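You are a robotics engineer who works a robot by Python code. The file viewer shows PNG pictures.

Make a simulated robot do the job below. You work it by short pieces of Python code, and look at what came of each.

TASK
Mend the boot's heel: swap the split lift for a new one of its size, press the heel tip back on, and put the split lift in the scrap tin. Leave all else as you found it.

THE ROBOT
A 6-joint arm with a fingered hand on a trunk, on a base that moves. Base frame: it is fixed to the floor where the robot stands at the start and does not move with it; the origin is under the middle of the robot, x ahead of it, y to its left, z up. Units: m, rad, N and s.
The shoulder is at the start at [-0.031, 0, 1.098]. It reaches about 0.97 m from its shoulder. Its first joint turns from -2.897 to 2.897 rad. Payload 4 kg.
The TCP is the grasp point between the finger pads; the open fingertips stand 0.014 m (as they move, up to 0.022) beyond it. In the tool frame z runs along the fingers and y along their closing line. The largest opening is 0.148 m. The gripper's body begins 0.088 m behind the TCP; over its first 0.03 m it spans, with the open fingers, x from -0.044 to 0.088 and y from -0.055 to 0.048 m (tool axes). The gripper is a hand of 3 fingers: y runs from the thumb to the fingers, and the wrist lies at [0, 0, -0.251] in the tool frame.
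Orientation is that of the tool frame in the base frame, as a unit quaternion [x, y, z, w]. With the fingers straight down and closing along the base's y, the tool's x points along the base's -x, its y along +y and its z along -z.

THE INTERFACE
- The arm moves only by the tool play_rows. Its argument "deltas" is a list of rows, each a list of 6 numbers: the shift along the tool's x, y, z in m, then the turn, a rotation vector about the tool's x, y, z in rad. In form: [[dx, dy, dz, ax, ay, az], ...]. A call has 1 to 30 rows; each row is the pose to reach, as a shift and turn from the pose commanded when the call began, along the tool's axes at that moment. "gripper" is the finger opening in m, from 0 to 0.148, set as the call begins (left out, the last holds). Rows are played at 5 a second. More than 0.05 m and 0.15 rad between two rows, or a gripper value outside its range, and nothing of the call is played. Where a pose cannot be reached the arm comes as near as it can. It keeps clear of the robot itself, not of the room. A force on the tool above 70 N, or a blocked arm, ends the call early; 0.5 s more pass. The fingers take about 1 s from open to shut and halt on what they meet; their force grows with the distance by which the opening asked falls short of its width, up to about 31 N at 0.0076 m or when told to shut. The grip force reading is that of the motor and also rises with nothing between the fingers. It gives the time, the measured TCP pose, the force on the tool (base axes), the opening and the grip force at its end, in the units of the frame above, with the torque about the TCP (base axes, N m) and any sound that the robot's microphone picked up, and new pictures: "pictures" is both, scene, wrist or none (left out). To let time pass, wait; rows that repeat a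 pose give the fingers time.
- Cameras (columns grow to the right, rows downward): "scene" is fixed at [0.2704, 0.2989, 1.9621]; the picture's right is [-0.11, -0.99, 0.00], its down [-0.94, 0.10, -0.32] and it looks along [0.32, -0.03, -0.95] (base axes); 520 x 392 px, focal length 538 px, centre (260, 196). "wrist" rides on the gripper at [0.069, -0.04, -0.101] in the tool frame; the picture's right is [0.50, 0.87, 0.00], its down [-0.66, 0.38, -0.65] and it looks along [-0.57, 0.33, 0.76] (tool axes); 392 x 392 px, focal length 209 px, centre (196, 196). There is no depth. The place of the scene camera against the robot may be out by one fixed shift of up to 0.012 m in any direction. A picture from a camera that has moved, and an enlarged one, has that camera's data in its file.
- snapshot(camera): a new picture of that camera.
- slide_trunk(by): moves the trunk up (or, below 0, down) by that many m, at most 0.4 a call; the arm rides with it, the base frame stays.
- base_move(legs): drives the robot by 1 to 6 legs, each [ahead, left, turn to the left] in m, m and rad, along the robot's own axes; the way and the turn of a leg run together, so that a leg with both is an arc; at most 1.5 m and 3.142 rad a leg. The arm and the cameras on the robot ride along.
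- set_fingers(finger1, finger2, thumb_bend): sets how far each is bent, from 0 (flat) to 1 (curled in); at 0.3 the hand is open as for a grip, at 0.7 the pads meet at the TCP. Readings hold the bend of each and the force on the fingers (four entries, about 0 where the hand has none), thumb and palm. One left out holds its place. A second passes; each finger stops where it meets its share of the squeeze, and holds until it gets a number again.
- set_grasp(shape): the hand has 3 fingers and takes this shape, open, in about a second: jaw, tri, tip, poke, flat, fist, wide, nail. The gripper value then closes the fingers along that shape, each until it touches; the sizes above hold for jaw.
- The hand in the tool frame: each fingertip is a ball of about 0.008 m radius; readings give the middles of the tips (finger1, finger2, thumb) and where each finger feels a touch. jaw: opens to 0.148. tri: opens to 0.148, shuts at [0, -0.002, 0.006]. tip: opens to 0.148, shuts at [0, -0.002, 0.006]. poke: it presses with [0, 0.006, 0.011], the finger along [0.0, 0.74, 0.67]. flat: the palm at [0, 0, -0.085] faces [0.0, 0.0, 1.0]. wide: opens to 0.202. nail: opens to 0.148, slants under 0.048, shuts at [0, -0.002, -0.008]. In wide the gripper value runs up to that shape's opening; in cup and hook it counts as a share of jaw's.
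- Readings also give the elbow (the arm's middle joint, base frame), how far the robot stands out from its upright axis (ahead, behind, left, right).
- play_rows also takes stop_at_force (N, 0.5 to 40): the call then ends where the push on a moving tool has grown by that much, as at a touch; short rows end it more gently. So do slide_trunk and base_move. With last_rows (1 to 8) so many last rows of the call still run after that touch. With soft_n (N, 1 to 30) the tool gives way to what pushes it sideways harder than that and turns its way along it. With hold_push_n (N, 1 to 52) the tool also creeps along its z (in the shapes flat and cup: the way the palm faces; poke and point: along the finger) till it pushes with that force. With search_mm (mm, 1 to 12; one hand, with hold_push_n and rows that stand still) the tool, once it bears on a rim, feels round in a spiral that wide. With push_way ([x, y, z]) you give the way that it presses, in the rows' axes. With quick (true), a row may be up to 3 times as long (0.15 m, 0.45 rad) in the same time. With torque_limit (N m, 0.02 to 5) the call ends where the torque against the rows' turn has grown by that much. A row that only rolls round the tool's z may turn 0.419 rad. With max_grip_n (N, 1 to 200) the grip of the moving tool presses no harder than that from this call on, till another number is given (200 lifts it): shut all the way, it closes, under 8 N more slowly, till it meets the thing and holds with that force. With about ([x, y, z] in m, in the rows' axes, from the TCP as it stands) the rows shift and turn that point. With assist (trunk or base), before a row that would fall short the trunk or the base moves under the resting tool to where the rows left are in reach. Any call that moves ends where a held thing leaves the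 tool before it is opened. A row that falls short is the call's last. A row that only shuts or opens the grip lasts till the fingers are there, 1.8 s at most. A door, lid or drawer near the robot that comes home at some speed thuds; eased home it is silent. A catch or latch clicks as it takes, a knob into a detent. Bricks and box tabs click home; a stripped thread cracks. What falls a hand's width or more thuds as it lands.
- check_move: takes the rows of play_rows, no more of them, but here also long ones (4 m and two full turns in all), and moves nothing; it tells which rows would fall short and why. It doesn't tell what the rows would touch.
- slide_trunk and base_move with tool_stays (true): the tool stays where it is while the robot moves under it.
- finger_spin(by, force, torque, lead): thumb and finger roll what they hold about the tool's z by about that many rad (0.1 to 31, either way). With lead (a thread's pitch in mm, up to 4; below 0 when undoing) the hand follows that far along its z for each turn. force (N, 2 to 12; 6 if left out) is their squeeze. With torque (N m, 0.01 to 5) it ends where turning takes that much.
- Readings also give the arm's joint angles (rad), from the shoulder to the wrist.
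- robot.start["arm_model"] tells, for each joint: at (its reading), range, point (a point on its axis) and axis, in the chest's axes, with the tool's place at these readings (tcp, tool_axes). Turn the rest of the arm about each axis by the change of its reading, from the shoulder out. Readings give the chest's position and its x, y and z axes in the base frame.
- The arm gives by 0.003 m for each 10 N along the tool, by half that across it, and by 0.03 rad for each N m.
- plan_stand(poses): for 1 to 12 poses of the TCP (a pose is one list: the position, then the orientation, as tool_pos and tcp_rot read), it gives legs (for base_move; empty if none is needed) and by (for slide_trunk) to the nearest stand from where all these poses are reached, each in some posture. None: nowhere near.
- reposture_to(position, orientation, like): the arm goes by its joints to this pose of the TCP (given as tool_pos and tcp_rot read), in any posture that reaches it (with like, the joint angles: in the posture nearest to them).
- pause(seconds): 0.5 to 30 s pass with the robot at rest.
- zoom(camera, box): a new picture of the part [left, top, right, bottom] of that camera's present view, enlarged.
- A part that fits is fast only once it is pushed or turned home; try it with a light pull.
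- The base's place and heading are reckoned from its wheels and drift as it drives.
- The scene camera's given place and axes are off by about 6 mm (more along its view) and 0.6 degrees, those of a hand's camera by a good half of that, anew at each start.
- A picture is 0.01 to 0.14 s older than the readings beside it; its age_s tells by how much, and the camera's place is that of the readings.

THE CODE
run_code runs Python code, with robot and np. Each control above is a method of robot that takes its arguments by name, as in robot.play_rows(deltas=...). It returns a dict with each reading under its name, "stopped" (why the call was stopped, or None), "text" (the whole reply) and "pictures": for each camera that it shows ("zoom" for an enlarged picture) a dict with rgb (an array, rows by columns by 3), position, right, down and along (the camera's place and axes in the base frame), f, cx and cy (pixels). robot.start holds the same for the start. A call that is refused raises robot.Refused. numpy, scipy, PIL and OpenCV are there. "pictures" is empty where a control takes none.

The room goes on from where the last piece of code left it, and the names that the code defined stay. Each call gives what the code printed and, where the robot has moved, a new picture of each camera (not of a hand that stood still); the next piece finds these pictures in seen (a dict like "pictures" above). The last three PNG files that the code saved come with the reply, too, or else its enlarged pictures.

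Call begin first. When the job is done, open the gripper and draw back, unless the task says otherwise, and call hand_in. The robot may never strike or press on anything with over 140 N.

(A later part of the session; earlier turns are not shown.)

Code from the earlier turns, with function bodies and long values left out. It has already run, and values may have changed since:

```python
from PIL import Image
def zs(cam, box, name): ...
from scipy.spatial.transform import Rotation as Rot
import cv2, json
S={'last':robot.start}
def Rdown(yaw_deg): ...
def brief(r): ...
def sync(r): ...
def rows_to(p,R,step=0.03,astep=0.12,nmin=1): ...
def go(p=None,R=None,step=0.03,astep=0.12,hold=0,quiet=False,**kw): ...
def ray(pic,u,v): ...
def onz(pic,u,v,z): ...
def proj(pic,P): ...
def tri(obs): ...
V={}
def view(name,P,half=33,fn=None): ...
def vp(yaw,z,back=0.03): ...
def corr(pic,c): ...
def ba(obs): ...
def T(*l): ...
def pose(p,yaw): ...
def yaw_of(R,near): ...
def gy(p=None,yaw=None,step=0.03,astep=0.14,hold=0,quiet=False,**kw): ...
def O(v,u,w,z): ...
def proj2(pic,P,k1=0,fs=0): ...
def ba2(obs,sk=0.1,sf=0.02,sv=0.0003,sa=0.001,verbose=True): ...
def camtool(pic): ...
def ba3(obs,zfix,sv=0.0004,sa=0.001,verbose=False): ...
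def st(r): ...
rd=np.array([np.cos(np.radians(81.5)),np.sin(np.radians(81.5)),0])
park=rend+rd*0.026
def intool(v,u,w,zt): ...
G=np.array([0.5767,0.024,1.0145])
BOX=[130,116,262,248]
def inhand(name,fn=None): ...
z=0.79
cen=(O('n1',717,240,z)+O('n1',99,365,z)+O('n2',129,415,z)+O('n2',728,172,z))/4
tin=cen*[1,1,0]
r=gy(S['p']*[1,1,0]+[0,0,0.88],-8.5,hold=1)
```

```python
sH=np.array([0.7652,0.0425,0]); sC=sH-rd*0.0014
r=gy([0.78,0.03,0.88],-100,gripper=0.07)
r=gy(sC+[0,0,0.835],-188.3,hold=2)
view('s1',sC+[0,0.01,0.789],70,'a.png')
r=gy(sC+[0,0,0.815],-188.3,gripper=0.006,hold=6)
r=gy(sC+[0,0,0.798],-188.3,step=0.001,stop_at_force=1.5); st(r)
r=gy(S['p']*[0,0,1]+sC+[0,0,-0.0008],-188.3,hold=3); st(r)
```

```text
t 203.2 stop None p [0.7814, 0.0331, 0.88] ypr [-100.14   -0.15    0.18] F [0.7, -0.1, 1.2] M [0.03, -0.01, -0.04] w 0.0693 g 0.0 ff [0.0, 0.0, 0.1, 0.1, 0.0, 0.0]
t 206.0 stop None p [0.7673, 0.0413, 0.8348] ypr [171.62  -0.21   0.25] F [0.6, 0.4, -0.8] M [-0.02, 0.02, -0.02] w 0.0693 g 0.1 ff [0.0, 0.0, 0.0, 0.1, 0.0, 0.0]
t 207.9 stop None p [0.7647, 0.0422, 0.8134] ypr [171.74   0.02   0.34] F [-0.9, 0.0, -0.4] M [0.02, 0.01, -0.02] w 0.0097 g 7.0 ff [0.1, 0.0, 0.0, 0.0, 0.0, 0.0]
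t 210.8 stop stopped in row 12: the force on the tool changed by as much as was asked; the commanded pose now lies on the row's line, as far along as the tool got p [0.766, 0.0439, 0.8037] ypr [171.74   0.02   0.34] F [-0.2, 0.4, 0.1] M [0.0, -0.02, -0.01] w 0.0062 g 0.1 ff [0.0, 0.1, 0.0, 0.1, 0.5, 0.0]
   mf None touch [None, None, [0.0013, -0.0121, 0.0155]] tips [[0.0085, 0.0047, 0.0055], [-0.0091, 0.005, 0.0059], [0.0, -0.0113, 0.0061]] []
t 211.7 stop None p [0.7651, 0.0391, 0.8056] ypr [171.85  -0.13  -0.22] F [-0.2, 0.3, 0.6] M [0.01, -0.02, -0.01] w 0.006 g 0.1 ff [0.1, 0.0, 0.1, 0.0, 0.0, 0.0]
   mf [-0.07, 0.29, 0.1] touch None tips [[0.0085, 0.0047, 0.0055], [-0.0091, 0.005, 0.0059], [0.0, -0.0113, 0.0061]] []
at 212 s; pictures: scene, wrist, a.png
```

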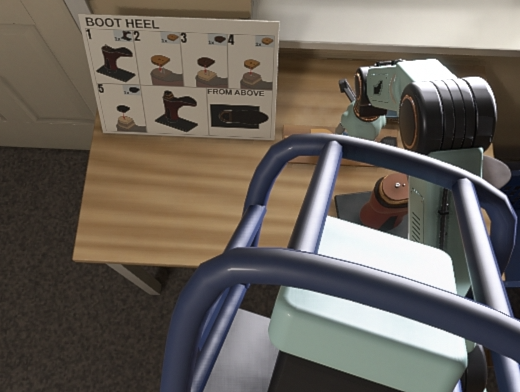

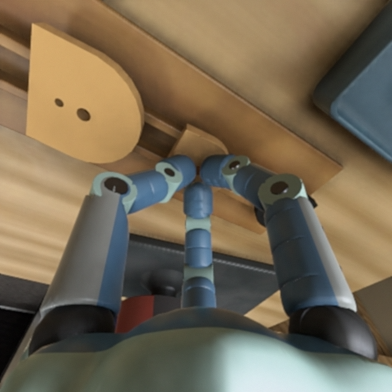

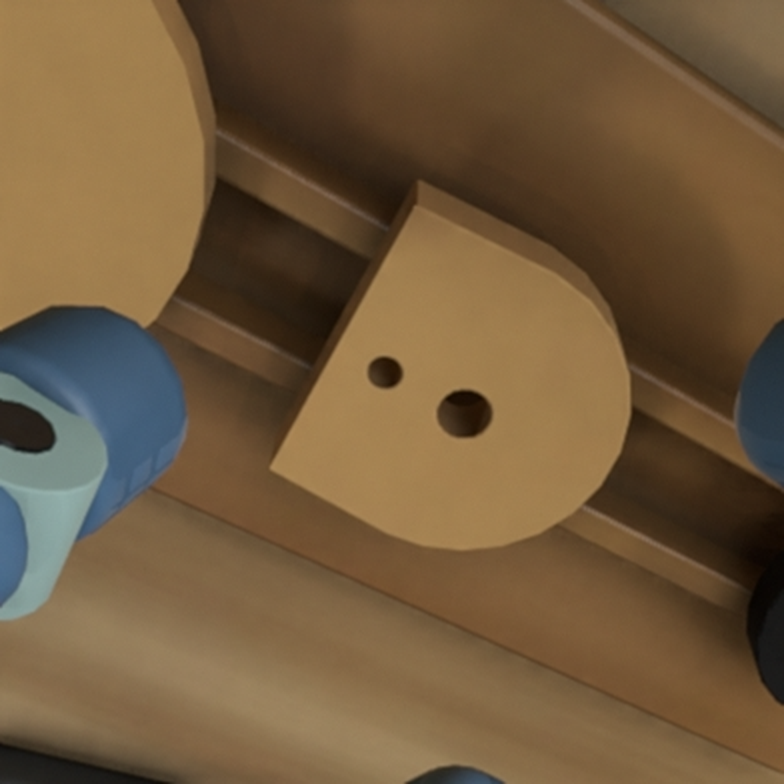

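```python
def go(p=None,R=None,step=0.03,astep=0.12,hold=0,quiet=False,**kw):
    p=S['p'].copy() if p is None else np.array(p,float); R=S['R'] if R is None else R
    while True:
        rows=rows_to(p,R,step,astep)
        last=len(rows)+hold<=30
        rows=rows+[rows[-1]]*hold if last else rows[:min(30,len(rows)-1)]
        r=robot.play_rows(deltas=rows,**kw)
        S['last']=r
        d=np.array(rows[-1]); dw=S['R'].apply(d[:3])
        if r['stopped']:
            if 'lies on the row' in r['stopped'] and np.linalg.norm(dw)>1e-5:
                f=np.clip((np.array(r['tool_pos'])-S['p'])@dw/(dw@dw),0,1)
                S['p']=S['p']+dw*f; S['R']=S['R']*Rot.from_rotvec(d[3:]*f)
            else: sync(r)
            break
        S['p']=S['p']+dw; S['R']=S['R']*Rot.from_rotvec(d[3:])
        if last: break
    if not quiet: brief(r)
    return r
r=gy(None,-188.3,hold=5,hold_push_n=2.5); st(r); print(r['text'].split('\n')[-1])
r=gy(S['p']-rd*0.011,-188.3,step=0.0015,hold=2,hold_push_n=2.5); st(r); print(r['text'].split('\n')[-1])
S['p'][2]=r['tool_pos'][2]-0.0007
r=gy(S['p']+[0,0,0.03],-188.3,step=0.008)
r=gy(None,-188.3,gripper=0.062,hold=6)
view('s2',sC+[0,0.0,0.789],70,'a.png'); print(S['p'],camtool(V['s2'])[0])
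```

```text
t 213.1 stop None p [0.7651, 0.0393, 0.8052] ypr [171.85  -0.13  -0.22] F [0.5, -0.2, 2.1] M [0.02, -0.02, 0.05] w 0.0066 g 0.1 ff [0.2, 0.0, 0.0, 0.0, 2.4, 0.0]
   mf [-0.23, 0.43, 2.47] touch [None, None, [0.001, -0.0118, 0.0146]] tips [[0.0085, 0.0047, 0.0055], [-0.0091, 0.005, 0.0059], [0.0, -0.0113, 0.0061]] []
chest axes: [[0.9881, 0.0026, -0.154], [-0.0026, 1.0, 0.0], [0.154, 0.0004, 0.9881]]
t 215.3 stop None p [0.7634, 0.0281, 0.805] ypr [171.85  -0.13  -0.22] F [0.5, 1.1, 3.2] M [0.0, 0.03, 0.03] w 0.0054 g 0.0 ff [1.1, 0.0, 0.0, 0.0, 1.7, 0.1]
   mf [0.05, 1.17, 3.7] touch [[0.0083, 0.0064, 0.0147], None, [-0.0002, -0.0127, 0.0146]] tips [[0.0085, 0.0047, 0.0055], [-0.0091, 0.005, 0.0059], [0.0, -0.0113, 0.0061]] []
chest axes: [[0.9881, 0.0026, -0.154], [-0.0026, 1.0, -0.0001], [0.154, 0.0005, 0.9881]]
t 216.6 stop None p [0.7634, 0.0288, 0.8329] ypr [171.98  -0.13  -0.22] F [0.2, 0.2, -0.1] M [0.0, 0.0, -0.01] w 0.007 g 0.2 ff [0.0, 0.0, 0.1, 0.0, 0.0, 0.1]
t 218.5 stop None p [0.7633, 0.0289, 0.8327] ypr [171.85  -0.13  -0.22] F [0.9, 0.8, -0.6] M [-0.01, -0.03, 0.02] w 0.063 g 0.0 ff [0.0, 0.1, 0.0, 0.0, 0.0, 0.0]
[0.7634 0.0302 0.8343] [0.764  0.0293 0.8335]
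at 219 s; pictures: scene, wrist, a.png
```

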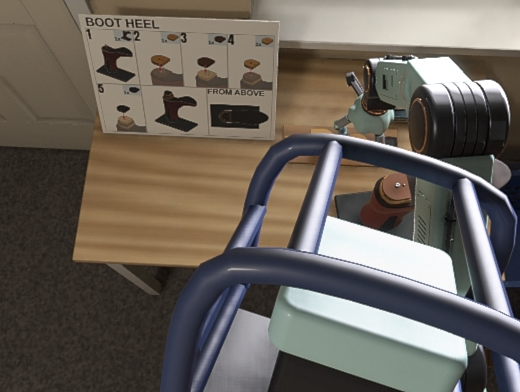

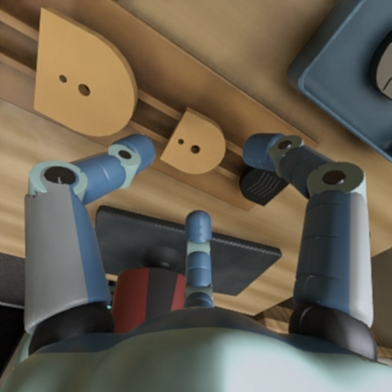

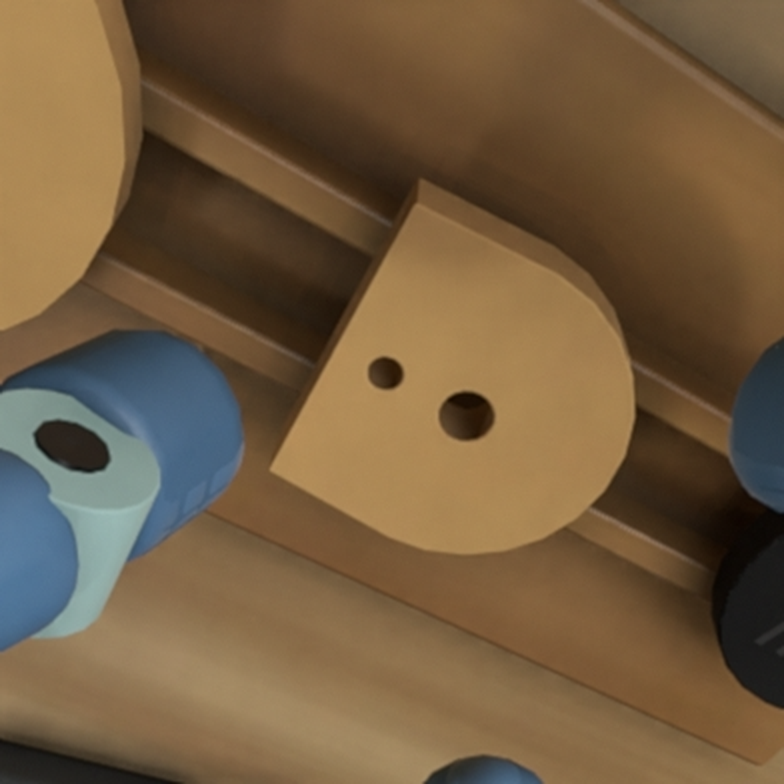

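```python
def tl(v,pts,zt): return np.array([intool(v,u,w,zt) for u,w in pts])
g=tl('grey_up',[(395,375),(289,326),(327,126),(145,437)],0.0035); print('grey in hand',g, np.degrees(np.arctan2(*(g[2]-g[3])[1::-1])),np.linalg.norm(g[2]-g[3]))
for zt in (0.0425,0.0435,0.0445):
    s=tl('s2',[(467,415),(385,373),(419,205),(270,469)],zt); print(zt,s.round(4).tolist(),np.degrees(np.arctan2(*(s[2]-s[3])[1::-1])),np.linalg.norm(s[2]-s[3]))
```

```text
grey in hand [[ 0.0004 -0.0024  0.0035]
 [ 0.0004 -0.0154  0.0035]
 [ 0.0226 -0.0226  0.0035]
 [-0.0216 -0.0227  0.0035]] 0.1505687321924298 0.04425144558527441
0.0425 [[0.0021, -0.0035, 0.0425], [0.002, -0.0164, 0.0425], [0.0242, -0.0231, 0.0425], [-0.0198, -0.0239, 0.0425]] 1.0350270862110447 0.043985959399975974
0.0435 [[0.0017, -0.0032, 0.0435], [0.0016, -0.0162, 0.0435], [0.0239, -0.023, 0.0435], [-0.0204, -0.0238, 0.0435]] 1.0350270862110438 0.04428278266219668
0.0445 [[0.0012, -0.0029, 0.0445], [0.0011, -0.016, 0.0445], [0.0236, -0.0228, 0.0445], [-0.021, -0.0236, 0.0445]] 1.0350270862110436 0.04457960592441737
at 219 s; pictures: none, as the robot has not moved
```

```python
p=S['p']+S['R'].apply([0.0013,-0.0008,0])
r=gy(p,-189.1,gripper=0.055,hold=3)
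r=gy([p[0],p[1],0.7937],-189.1,step=0.003,stop_at_force=2); st(r)
r=gy(None,-189.1,hold=2); st(r)
inhand('new_pre','a.png')
r=gy(None,-189.1,gripper=0.0,max_grip_n=4,hold=8); st(r)
r=gy(None,-189.1,gripper=0.0,max_grip_n=10,hold=4); st(r)
inhand('new_grip','b.png')
Image.fromarray(V['grey_hover']['rgb']).resize((784,784),Image.LANCZOS).save('c.png')
```

```text
t 219.7 stop None p [0.7639, 0.0293, 0.8339] ypr [170.71  -0.13  -0.22] F [0.4, 0.4, 0.2] M [-0.04, -0.03, 0.02] w 0.0545 g 0.1 ff [0.0, 0.1, 0.0, 0.0, 0.0, 0.1]
t 222.8 stop None p [0.7672, 0.0306, 0.7942] ypr [170.71  -0.13  -0.22] F [-0.3, 0.5, -0.6] M [0.02, -0.02, -0.03] w 0.0548 g 0.0 ff [0.0, 0.0, 0.0, 0.0, 0.0, 0.0]
   mf None touch None tips [[0.0313, 0.0186, 0.0054], [-0.0309, 0.0165, 0.0058], [-0.0004, -0.0351, 0.0062]] []
t 223.5 stop None p [0.767, 0.0306, 0.7943] ypr [170.71  -0.13  -0.22] F [0.5, -0.1, 1.0] M [-0.03, 0.02, -0.01] w 0.0548 g 0.2 ff [0.1, 0.1, 0.0, 0.1, 0.1, 0.0]
   mf [0.14, -0.27, 0.2] touch None tips [[0.0313, 0.0186, 0.0054], [-0.0309, 0.0165, 0.0058], [-0.0004, -0.0351, 0.0062]] []
t 226.1 stop None p [0.767, 0.0306, 0.7942] ypr [170.71  -0.13  -0.22] F [0.1, -0.9, -0.5] M [-0.02, -0.01, 0.0] w 0.043 g 3.4 ff [3.5, 3.3, 0.0, 0.0, 3.4, 0.1]
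   mf [-0.01, 0.09, 0.19] touch [[0.02, 0.0109, 0.0062], [-0.0212, 0.0104, 0.0055], [-0.0006, -0.0236, 0.006]] tips [[0.0239, 0.014, 0.0058], [-0.0259, 0.0146, 0.0052], [-0.0005, -0.0294, 0.0067]] []
t 227.2 stop None p [0.767, 0.0306, 0.7942] ypr [170.71  -0.13  -0.22] F [0.2, -0.4, 0.3] M [0.01, -0.02, 0.0] w 0.043 g 10.1 ff [8.3, 8.4, 0.0, 0.0, 8.9, 0.0]
   mf [-0.04, -0.25, -0.03] touch [[0.0198, 0.01, 0.0063], [-0.0199, 0.0108, 0.005], [-0.0007, -0.0233, 0.0037]] tips [[0.0254, 0.0129, 0.0065], [-0.0235, 0.0151, 0.0045], [0.0003, -0.0285, 0.0054]] []
at 227 s; pictures: scene, wrist, a.png, b.png, c.png
```

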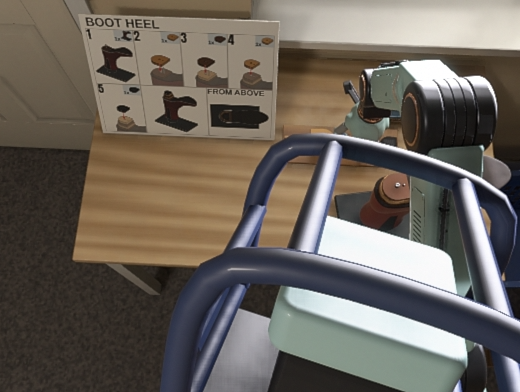

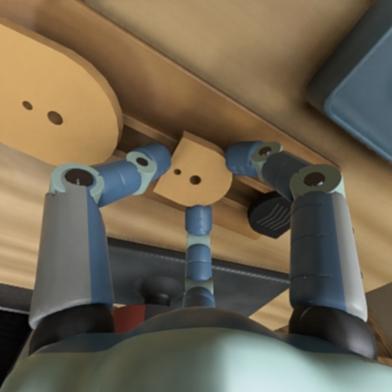

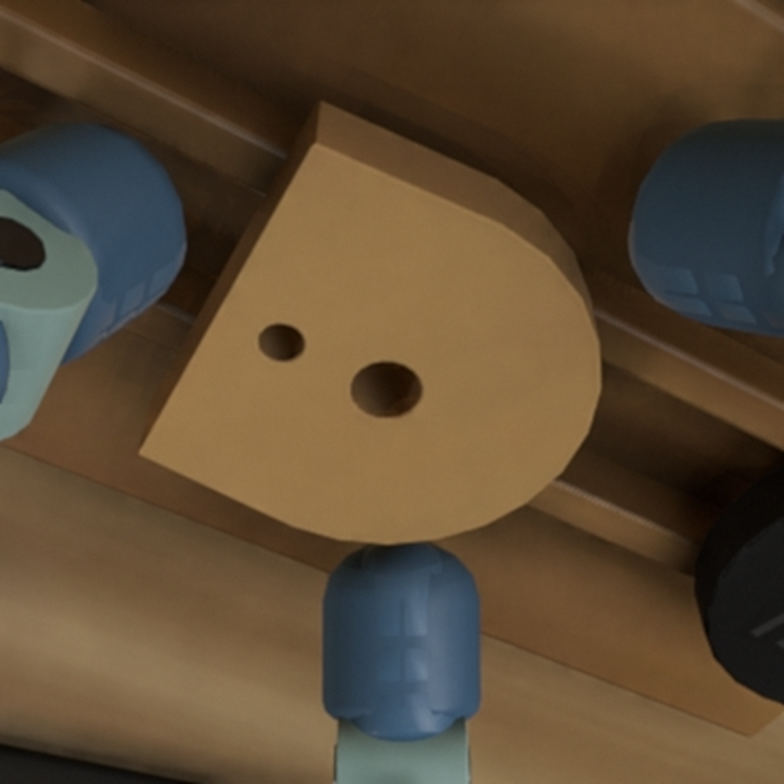

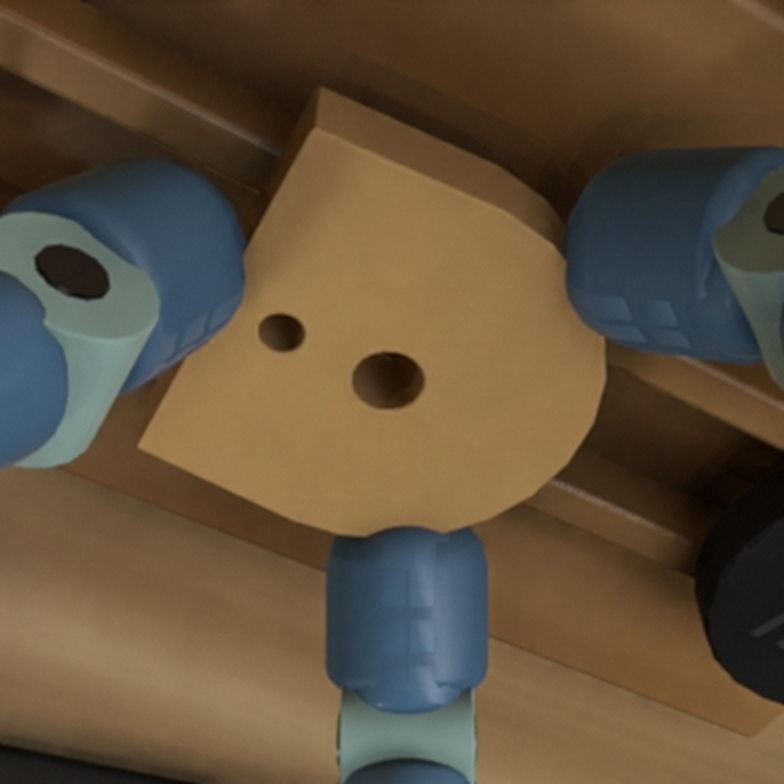

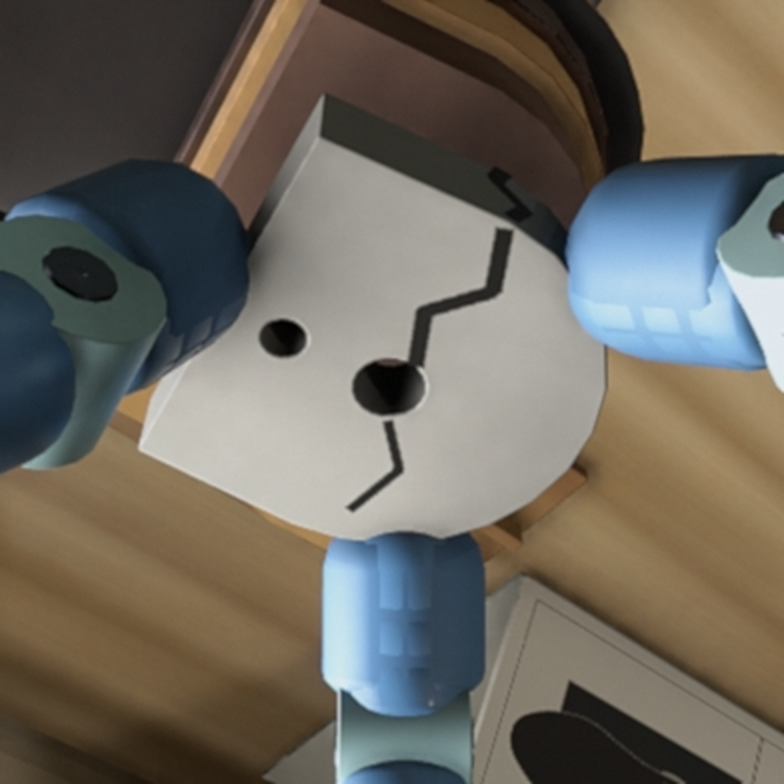

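```python
r=gy(S['p']+[0,0,0.02],-189.1,step=0.005); st(r)
r=gy([0.77,0.03,0.93],-189.1)
r=gy([0.77,0.03,1.09],-60)
r=gy([0.5767,0.0248,1.09],1.4)
r=gy([0.5767,0.0248,1.045],1.4,step=0.012)
r=gy([0.5767,0.0248,1.0335],1.4,step=0.003,stop_at_force=2)
r=gy(None,1.4,hold=3); st(r)
inhand('new_hover','a.png')
print(camtool(V['new_hover'])[0],camtool(V['grey_hover'])[0],[(camtool(V[k])[1]*Rdown(0).inv()).as_euler('ZYX',degrees=True) for k in ('new_hover','grey_hover')])
def big(z,g=1.0): return np.array(Image.fromarray((255*(z['rgb']/255.0)**g).astype(np.uint8)).resize((784,784),Image.LANCZOS))
a=big(V['new_hover'],0.7); b=big(V['grey_hover'],0.7)
Image.fromarray(np.dstack([a[...,0],b[...,0],b[...,0]])).save('b.png')
```

```text
t 228.6 stop None p [0.7657, 0.0296, 0.8139] ypr [170.82  -0.01  -0.11] F [0.3, 0.6, -1.0] M [-0.02, 0.01, -0.02] w 0.043 g 10.2 ff [8.2, 8.9, 0.0, 0.0, 9.7, 0.1]
   mf None touch [[0.0199, 0.0099, 0.0061], [-0.0209, 0.0116, 0.0048], [0.0006, -0.0229, 0.0056]] tips [[0.0234, 0.013, 0.0052], [-0.0247, 0.014, 0.0054], [0.0003, -0.0285, 0.0054]] []
t 229.9 stop None p [0.7705, 0.0296, 0.9293] ypr [170.71  -0.01  -0.11] F [0.0, 0.3, 0.0] M [-0.01, 0.03, 0.02] w 0.043 g 9.9 ff [8.1, 8.9, 0.0, 0.0, 9.7, 0.0]
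t 234.4 stop None p [0.7698, 0.0283, 1.0891] ypr [-59.9    0.43   0.28] F [-0.2, -0.7, -1.1] M [0.0, -0.01, -0.02] w 0.0427 g 10.1 ff [7.8, 8.0, 0.0, 0.0, 9.8, 0.0]
t 236.6 stop None p [0.5765, 0.0236, 1.0881] ypr [ 1.6  -0.    0.11] F [0.0, -1.2, -0.6] M [0.0, 0.03, -0.01] w 0.0427 g 9.8 ff [7.7, 8.1, 0.1, 0.0, 9.9, 0.0]
t 237.8 stop None p [0.5776, 0.0234, 1.0433] ypr [1.49 0.11 0.23] F [-0.3, -0.5, -0.3] M [0.03, 0.01, -0.02] w 0.0427 g 10.1 ff [7.7, 8.2, 0.1, 0.0, 9.7, 0.0]
t 238.9 stop None p [0.5766, 0.023, 1.032] ypr [ 1.49 -0.    0.23] F [-0.4, 0.3, 0.2] M [-0.02, 0.02, 0.0] w 0.0427 g 10.0 ff [8.0, 8.0, 0.0, 0.0, 9.7, 0.0]
t 239.8 stop None p [0.5765, 0.023, 1.0322] ypr [ 1.49 -0.    0.23] F [-0.3, -0.5, 0.0] M [-0.02, 0.0, 0.0] w 0.0427 g 9.9 ff [8.0, 8.2, 0.1, 0.1, 9.6, 0.0]
   mf [0.23, 0.02, -0.08] touch [[0.0202, 0.0097, 0.0055], [-0.0209, 0.0108, 0.005], [0.001, -0.0237, 0.0052]] tips [[0.0246, 0.0136, 0.0056], [-0.0247, 0.014, 0.0054], [0.0003, -0.0285, 0.0054]] []
[0.5763 0.024  1.0321] [0.574  0.0239 1.0346] [array([1.478 , 0.122 , 0.2013]), array([ 1.5321,  0.1353, -0.111 ])]
at 240 s; pictures: scene, wrist, a.png, b.png
```

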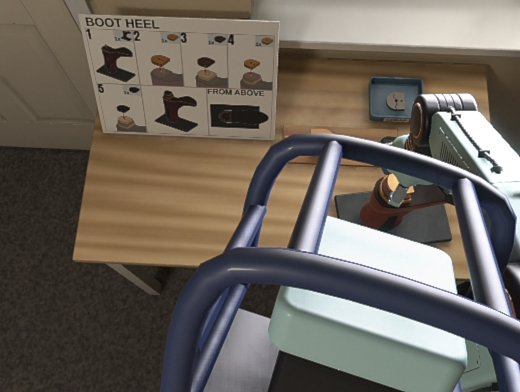

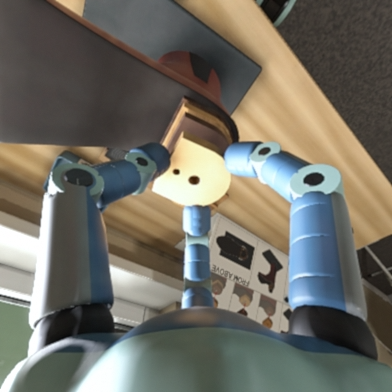

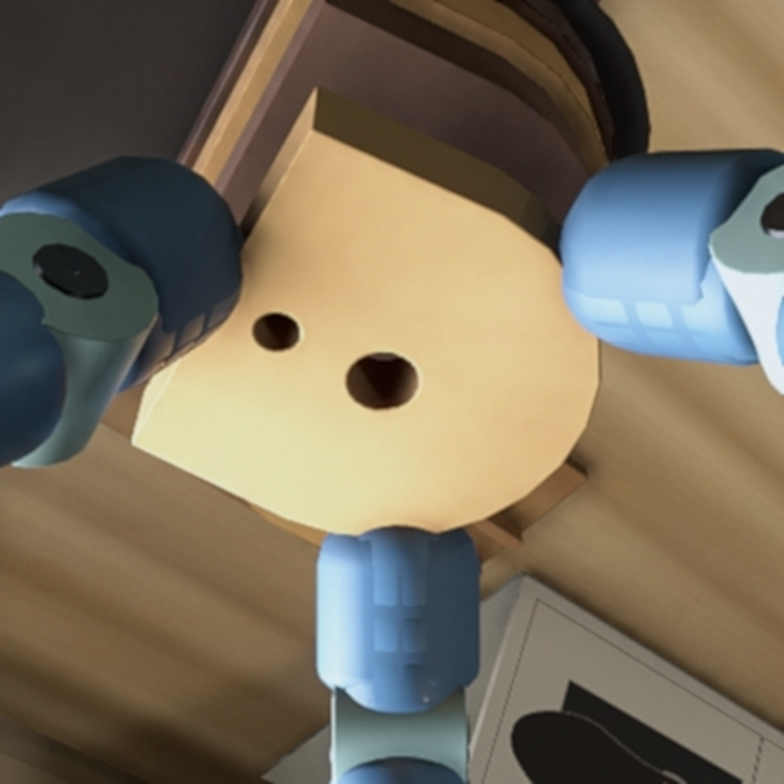

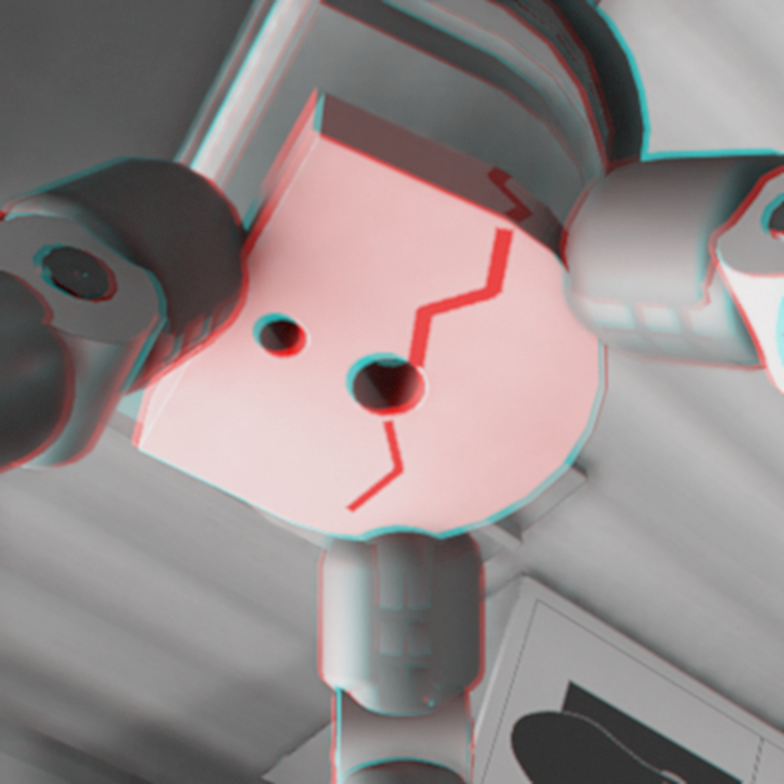

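```python
p=S['p']+[-0.0008,0.0011,0]
r=gy(p,1.4,hold=2)
r=gy([p[0],p[1],1.0145],1.4,step=0.001,stop_at_force=2); st(r); print(S['p'])
r=gy(None,1.4,hold=3); st(r)
inhand('new_down','a.png')
```

```text
t 240.5 stop None p [0.5753, 0.0236, 1.032] ypr [ 1.49 -0.    0.23] F [-0.1, 0.5, 0.0] M [-0.02, -0.02, -0.01] w 0.0427 g 9.7 ff [7.8, 8.1, 0.0, 0.0, 9.7, 0.0]
t 244.8 stop stopped in row 19: the force on the tool changed by as much as was asked; the commanded pose now lies on the row's line, as far along as the tool got p [0.5756, 0.0251, 1.0179] ypr [ 1.49 -0.    0.23] F [0.3, -0.2, 0.6] M [-0.03, 0.0, -0.03] w 0.0429 g 9.8 ff [8.2, 8.8, 0.0, 0.0, 10.2, 0.0]
   mf None touch [[0.0195, 0.0101, 0.0051], [-0.0211, 0.01, 0.0054], [-0.0005, -0.0231, 0.0049]] tips [[0.0246, 0.0136, 0.0056], [-0.0247, 0.014, 0.0054], [0.0003, -0.0285, 0.0054]] []
[0.5759 0.0259 1.0179]
t 245.7 stop None p [0.5756, 0.0251, 1.0179] ypr [ 1.49 -0.    0.23] F [-0.3, 0.4, 0.9] M [-0.04, -0.01, -0.01] w 0.0429 g 9.9 ff [8.2, 8.8, 0.0, 0.0, 10.1, 0.0]
   mf [-0.05, 0.39, 0.49] touch [[0.0199, 0.0104, 0.0044], [-0.0209, 0.0105, 0.0052], [0.0001, -0.0233, 0.005]] tips [[0.0246, 0.0136, 0.0056], [-0.0247, 0.014, 0.0054], [0.0003, -0.0285, 0.0054]] []
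at 246 s; pictures: scene, wrist, a.png
```

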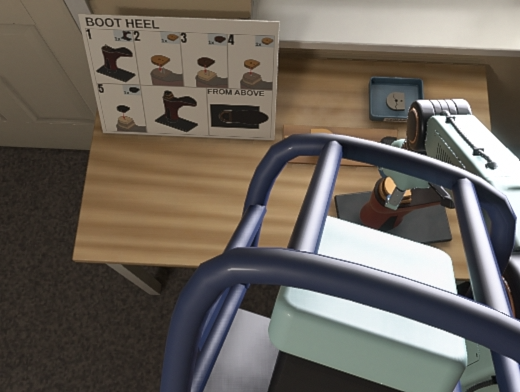

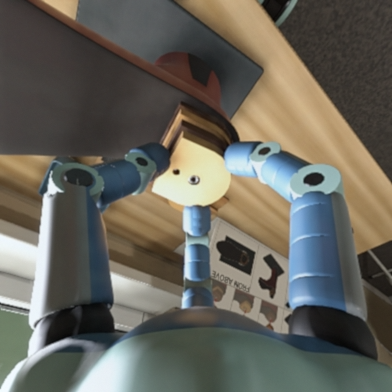

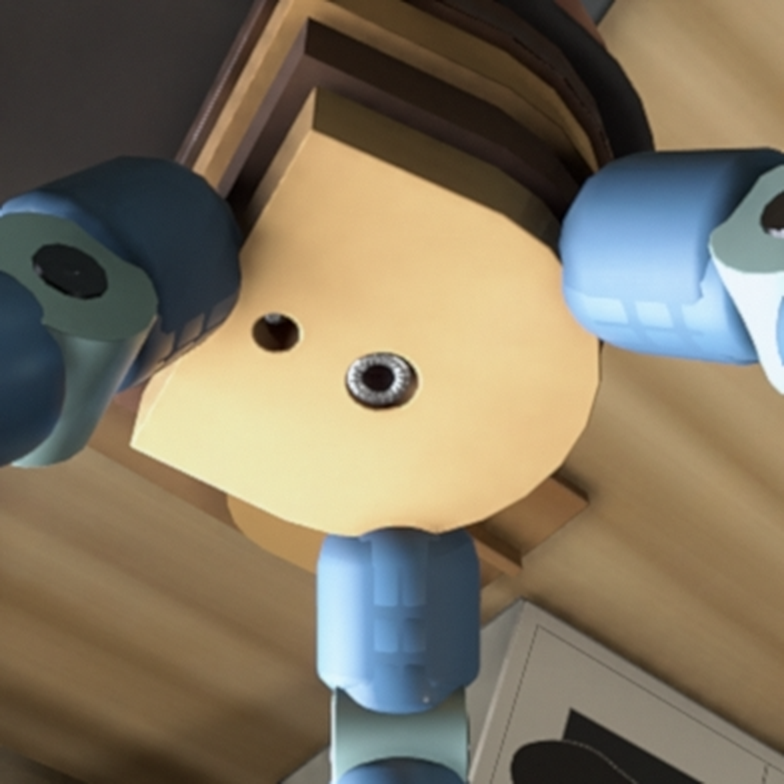

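```python
r=gy(S['p']+[0,0,-0.0012],1.4,hold=3); st(r)
r=gy(S['p']+[0,0,0.0008],1.4,hold=1)
r=gy(None,1.4,gripper=0.05,hold=4)
r=gy(None,1.4,gripper=0.062,hold=3)
r=gy([0.5767,0.0248,1.05],1.4,step=0.008,gripper=0.062)
r=gy(None,1.4,gripper=0.08,hold=4)
view('f1',G,60,'a.png')
zs('scene',[355,155,441,220],'b.png');
```

```text
t 246.6 stop None p [0.5756, 0.0252, 1.0177] ypr [ 1.49 -0.    0.23] F [1.0, -0.4, 3.6] M [0.0, 0.0, -0.01] w 0.0426 g 10.2 ff [8.2, 8.4, 0.1, 0.0, 10.4, 0.1]
   mf [0.59, -0.09, 3.12] touch [[0.0192, 0.0102, 0.0061], [-0.0211, 0.0103, 0.0048], [-0.0001, -0.023, 0.0049]] tips [[0.0243, 0.0129, 0.0063], [-0.0247, 0.014, 0.0054], [0.0003, -0.0285, 0.0054]] []
t 247.1 stop None p [0.5757, 0.0252, 1.018] ypr [ 1.49 -0.    0.23] F [0.9, 0.7, 0.9] M [0.0, 0.03, -0.01] w 0.0426 g 9.9 ff [8.2, 8.2, 0.0, 0.1, 10.2, 0.1]
t 248.9 stop None p [0.5756, 0.0252, 1.0177] ypr [ 1.49 -0.    0.23] F [-0.1, 0.5, 0.9] M [0.01, 0.03, 0.01] w 0.0502 g 0.0 ff [0.0, 0.0, 0.0, 0.0, 0.0, 0.0]
t 250.1 stop None p [0.5756, 0.0252, 1.0177] ypr [ 1.49 -0.    0.23] F [-0.5, -0.8, 0.1] M [0.0, -0.03, -0.02] w 0.0615 g 0.1 ff [0.0, 0.0, 0.0, 0.0, 0.1, 0.0]
t 251.5 stop None p [0.5789, 0.0227, 1.0486] ypr [ 1.38 -0.    0.23] F [-0.2, 0.1, -0.4] M [0.0, -0.01, 0.02] w 0.0615 g 0.1 ff [0.1, 0.0, 0.0, 0.0, 0.0, 0.0]
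t 253.0 stop None p [0.5789, 0.0227, 1.0482] ypr [1.38 0.11 0.23] F [0.6, -0.4, 1.2] M [-0.02, 0.02, 0.02] w 0.0793 g 0.0 ff [0.0, 0.1, 0.0, 0.0, 0.1, 0.0]
at 253 s; pictures: scene, wrist, a.png, b.png
```

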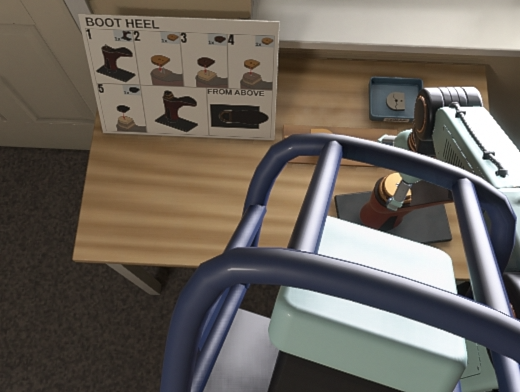

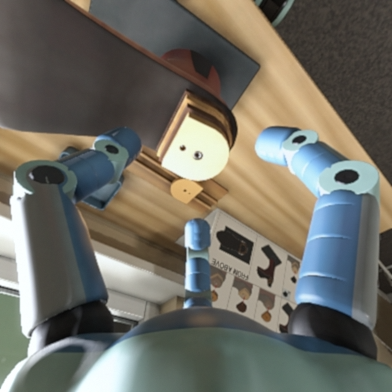

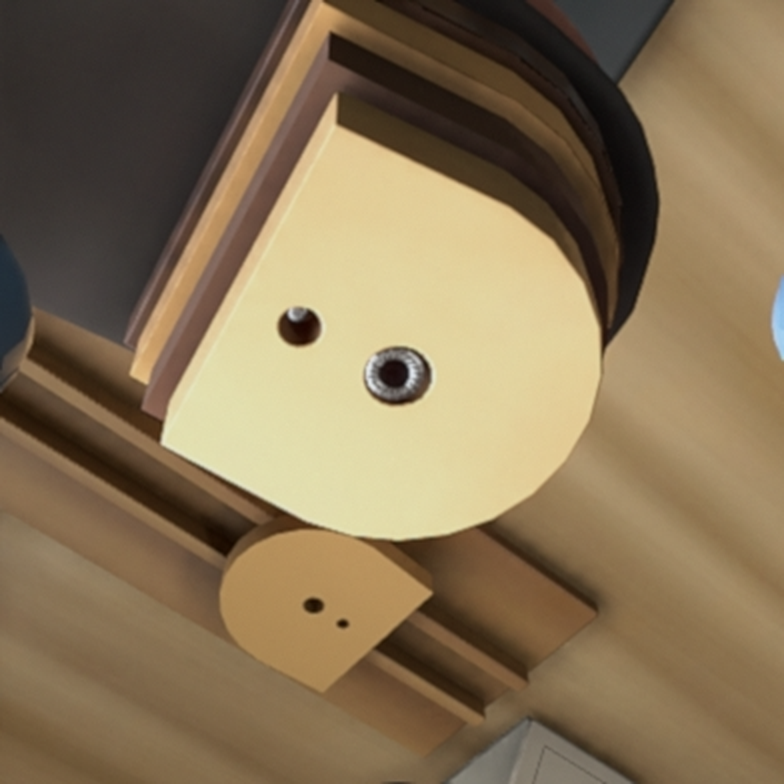

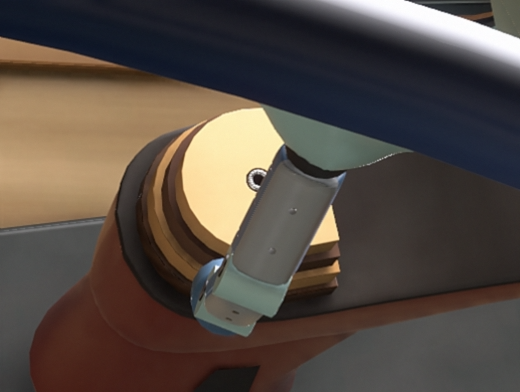

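```python
r=gy([0.5767,0.0248,1.10],1.4,gripper=0.058)
r=gy([0.755,-0.03,1.10],-8.5)
r=gy(park+[0,0,0.86],-8.5)
r=gy(park+[0,0,0.81],-8.5,step=0.012)
r=gy(park+[0,0,0.7915],-8.5,step=0.003,stop_at_force=2)
r=gy(None,-8.5,hold=3); st(r)
view('p1',park+[0,0,0.785],70); inhand('tip_pre')
Image.fromarray(big(V['tip_pre'],0.55)).save('a.png')
print(camtool(V['p1'])[0],camtool(V['k7'])[0])
def recrop(z):
    # warp a zoomed wrist picture into the fixed BOX view (784 px)
    t=V['grey_hover']; s=z['f']/t['f']/2
    M=np.array([[s,0,z['cx']-t['cx']*2*s+0.5*s-0.5],[0,s,z['cy']-t['cy']*2*s+0.5*s-0.5]])
    return cv2.warpAffine(z['rgb'],M,(784,784),flags=cv2.INTER_CUBIC|cv2.WARP_INVERSE_MAP)
def gam(a,g): return (255*(a/255.0)**g).astype(np.uint8)
Image.fromarray(gam(recrop(V['tipgrip']),0.7)).save('b.png')
```

```text
t 253.9 stop None p [0.5785, 0.0231, 1.0986] ypr [ 1.37 -0.12  0.11] F [-0.3, -0.2, -0.2] M [-0.01, 0.02, 0.0] w 0.0611 g 0.0 ff [0.0, 0.0, 0.0, 0.0, 0.1, 0.0]
t 255.8 stop None p [0.7548, -0.0313, 1.0994] ypr [-8.6   0.24  0.1 ] F [-0.2, 0.7, -0.2] M [0.03, -0.01, -0.01] w 0.0571 g 0.1 ff [0.1, 0.1, 0.0, 0.0, 0.1, 0.0]
t 258.0 stop None p [0.755, -0.0391, 0.8595] ypr [-8.6   0.24  0.1 ] F [-0.2, 0.9, 0.2] M [-0.03, 0.01, 0.0] w 0.0571 g 0.1 ff [0.0, 0.1, 0.1, 0.0, 0.0, 0.0]
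t 259.3 stop None p [0.753, -0.0367, 0.8083] ypr [-8.6   0.24  0.1 ] F [-0.9, 0.3, -0.6] M [0.0, 0.0, 0.0] w 0.0571 g 0.0 ff [0.0, 0.0, 0.0, 0.0, 0.1, 0.0]
t 261.1 stop None p [0.7544, -0.0376, 0.7911] ypr [-8.72  0.12  0.11] F [0.5, -0.1, -0.5] M [0.0, 0.04, -0.03] w 0.0571 g 0.0 ff [0.0, 0.1, 0.0, 0.1, 0.1, 0.0]
t 262.0 stop None p [0.7543, -0.0376, 0.7912] ypr [-8.72  0.11 -0.01] F [-0.2, 0.1, 0.4] M [0.0, 0.03, 0.0] w 0.0571 g 0.1 ff [0.0, 0.1, 0.0, 0.1, 0.0, 0.0]
   mf [-0.09, 0.08, -0.02] touch None tips [[0.0319, 0.0182, 0.0063], [-0.0323, 0.0181, 0.0059], [0.0002, -0.0368, 0.0055]] []
[ 0.7552 -0.0375  0.7901] [ 0.7526 -0.0377  0.7916]
at 262 s; pictures: scene, wrist, a.png, b.png
```

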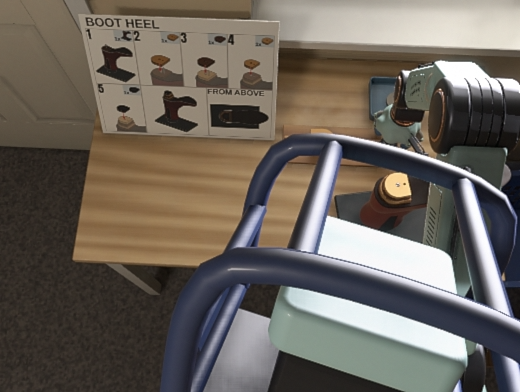

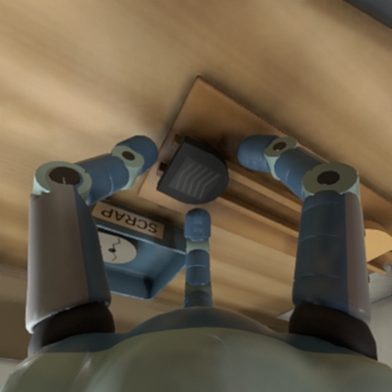

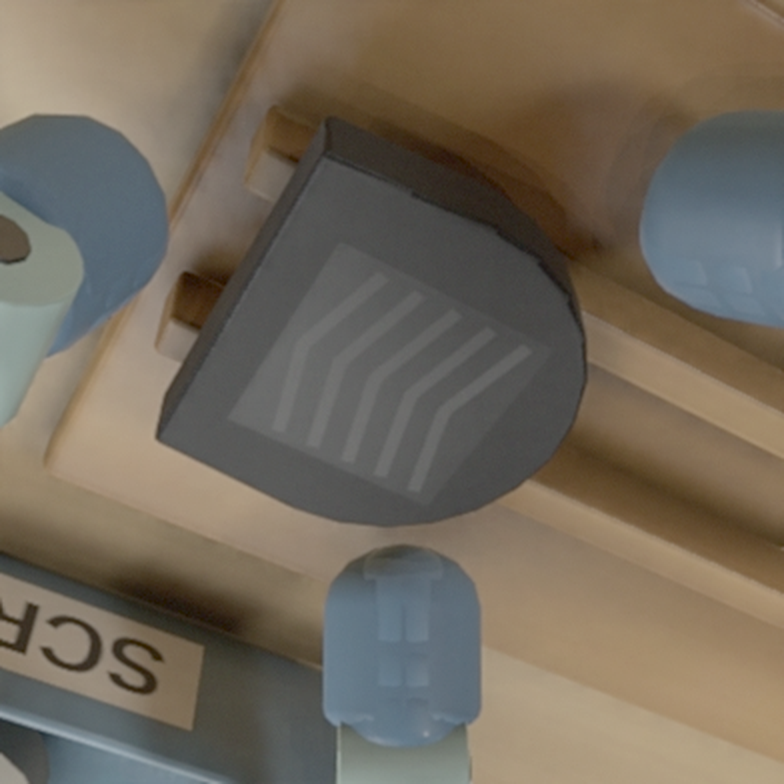

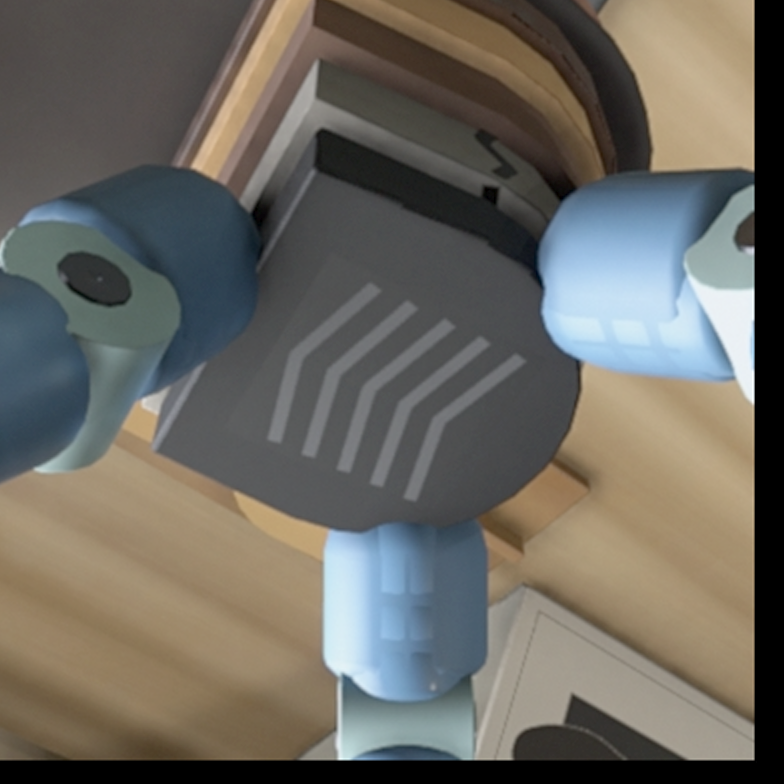

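```python
r=gy(S['p']+[-0.0012,0,-0.0003],-8.5,hold=2)
r=gy(None,-8.5,gripper=0.0,max_grip_n=4,hold=9); st(r)
r=gy(None,-8.5,gripper=0.0,max_grip_n=20,hold=5); st(r)
r=gy(S['p']+[0,0,0.025],-8.5,step=0.005,hold=1); st(r)
inhand('tip_grip2'); Image.fromarray(big(V['tip_grip2'],0.55)).save('a.png')
r=gy([0.755,-0.03,1.10],-8.5)
r=gy([0.5767,0.0248,1.09],1.4)
r=gy([0.5762,0.0255,1.05],1.4,step=0.012)
r=gy([0.5762,0.0255,1.0375],1.4,step=0.003,stop_at_force=2)
r=gy(None,1.4,hold=3); st(r)
inhand('tip_hover'); a=big(V['tip_hover'],0.6); Image.fromarray(a).save('b.png')
b=gam(recrop(V['pull1']),0.6); Image.fromarray(b).save('c.png')
print(camtool(V['tip_hover'])[0],camtool(V['pull1'])[0],[(camtool(V[k])[1]*Rdown(0).inv()).as_euler('ZYX',degrees=True) for k in ('tip_hover','pull1','tipgrip')])
```

```text
t 262.7 stop None p [0.752, -0.0375, 0.7927] ypr [-8.72  0.12  0.11] F [0.2, 0.2, -0.3] M [0.04, 0.03, 0.0] w 0.0571 g 0.1 ff [0.0, 0.1, 0.0, 0.0, 0.1, 0.1]
t 265.5 stop None p [0.752, -0.0375, 0.7926] ypr [-8.72  0.11 -0.01] F [0.0, 0.5, 0.1] M [0.0, 0.01, 0.03] w 0.0385 g 3.1 ff [3.3, 2.5, 0.0, 0.0, 3.1, 0.0]
   mf [0.02, -0.09, 0.07] touch [[0.0184, 0.0085, 0.0062], [-0.018, 0.0091, 0.0058], [0.0008, -0.0211, 0.0058]] tips [[0.0216, 0.0129, 0.0057], [-0.024, 0.0143, 0.0056], [0.0002, -0.0267, 0.0061]] []
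t 266.8 stop None p [0.752, -0.0375, 0.7926] ypr [-8.72  0.12  0.11] F [0.2, -0.5, 0.5] M [0.01, -0.01, -0.03] w 0.0383 g 14.3 ff [12.8, 11.8, 0.0, 0.0, 13.6, 0.0]
   mf [-0.11, -0.06, 0.29] touch [[0.0183, 0.009, 0.0063], [-0.0193, 0.011, 0.0053], [0.0006, -0.0209, 0.0056]] tips [[0.0223, 0.0119, 0.0059], [-0.0229, 0.0139, 0.0054], [0.0006, -0.026, 0.0056]] []
t 268.5 stop None p [0.7532, -0.0372, 0.8161] ypr [-8.72  0.11 -0.01] F [0.7, -0.3, -0.6] M [-0.02, 0.01, 0.0] w 0.0383 g 14.0 ff [12.8, 11.9, 0.0, 0.0, 13.6, 0.0]
   mf None touch [[0.018, 0.0087, 0.0057], [-0.0192, 0.0107, 0.0054], [-0.0003, -0.0205, 0.0049]] tips [[0.0223, 0.0119, 0.0059], [-0.0229, 0.0139, 0.0054], [0.0006, -0.026, 0.0056]] []
t 271.0 stop None p [0.7545, -0.0311, 1.1002] ypr [-8.72  0.11 -0.01] F [-0.1, -1.4, 0.3] M [0.01, 0.02, 0.03] w 0.0381 g 14.3 ff [12.5, 12.0, 0.0, 0.0, 14.4, 0.1]
t 272.8 stop None p [0.5769, 0.0235, 1.0889] ypr [ 1.26 -0.12  0.23] F [-1.0, 0.0, -0.4] M [0.03, 0.01, 0.02] w 0.0382 g 14.2 ff [12.5, 11.9, 0.0, 0.0, 14.8, 0.1]
t 274.0 stop None p [0.5767, 0.0232, 1.0498] ypr [ 1.26 -0.23  0.23] F [0.1, 0.3, -0.1] M [-0.01, -0.01, 0.02] w 0.0382 g 13.5 ff [12.5, 11.8, 0.0, 0.0, 14.8, 0.0]
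t 275.3 stop None p [0.5775, 0.0251, 1.0357] ypr [ 1.26 -0.23  0.23] F [0.7, -0.4, -0.2] M [0.0, 0.03, -0.01] w 0.0382 g 13.8 ff [12.4, 11.8, 0.0, 0.0, 14.8, 0.0]
t 276.2 stop None p [0.5775, 0.0251, 1.0359] ypr [ 1.26 -0.23  0.23] F [-0.5, -1.0, -0.2] M [0.05, 0.0, -0.05] w 0.0382 g 14.4 ff [11.8, 12.6, 0.0, 0.0, 14.5, 0.0]
   mf [-0.23, 0.23, -0.19] touch [[0.0173, 0.0094, 0.0057], [-0.0189, 0.01, 0.0051], [-0.0003, -0.0212, 0.0045]] tips [[0.0214, 0.0119, 0.0053], [-0.0226, 0.0135, 0.0048], [0.0011, -0.0264, 0.0057]] []
[0.5767 0.026  1.0361] [0.575  0.0257 1.0349] [array([ 1.2581, -0.2404,  0.2721]), array([ 1.4004, -0.0597,  0.1013]), array([1.311 , 0.0627, 0.054 ])]
at 276 s; pictures: scene, wrist, a.png, b.png, c.png
```

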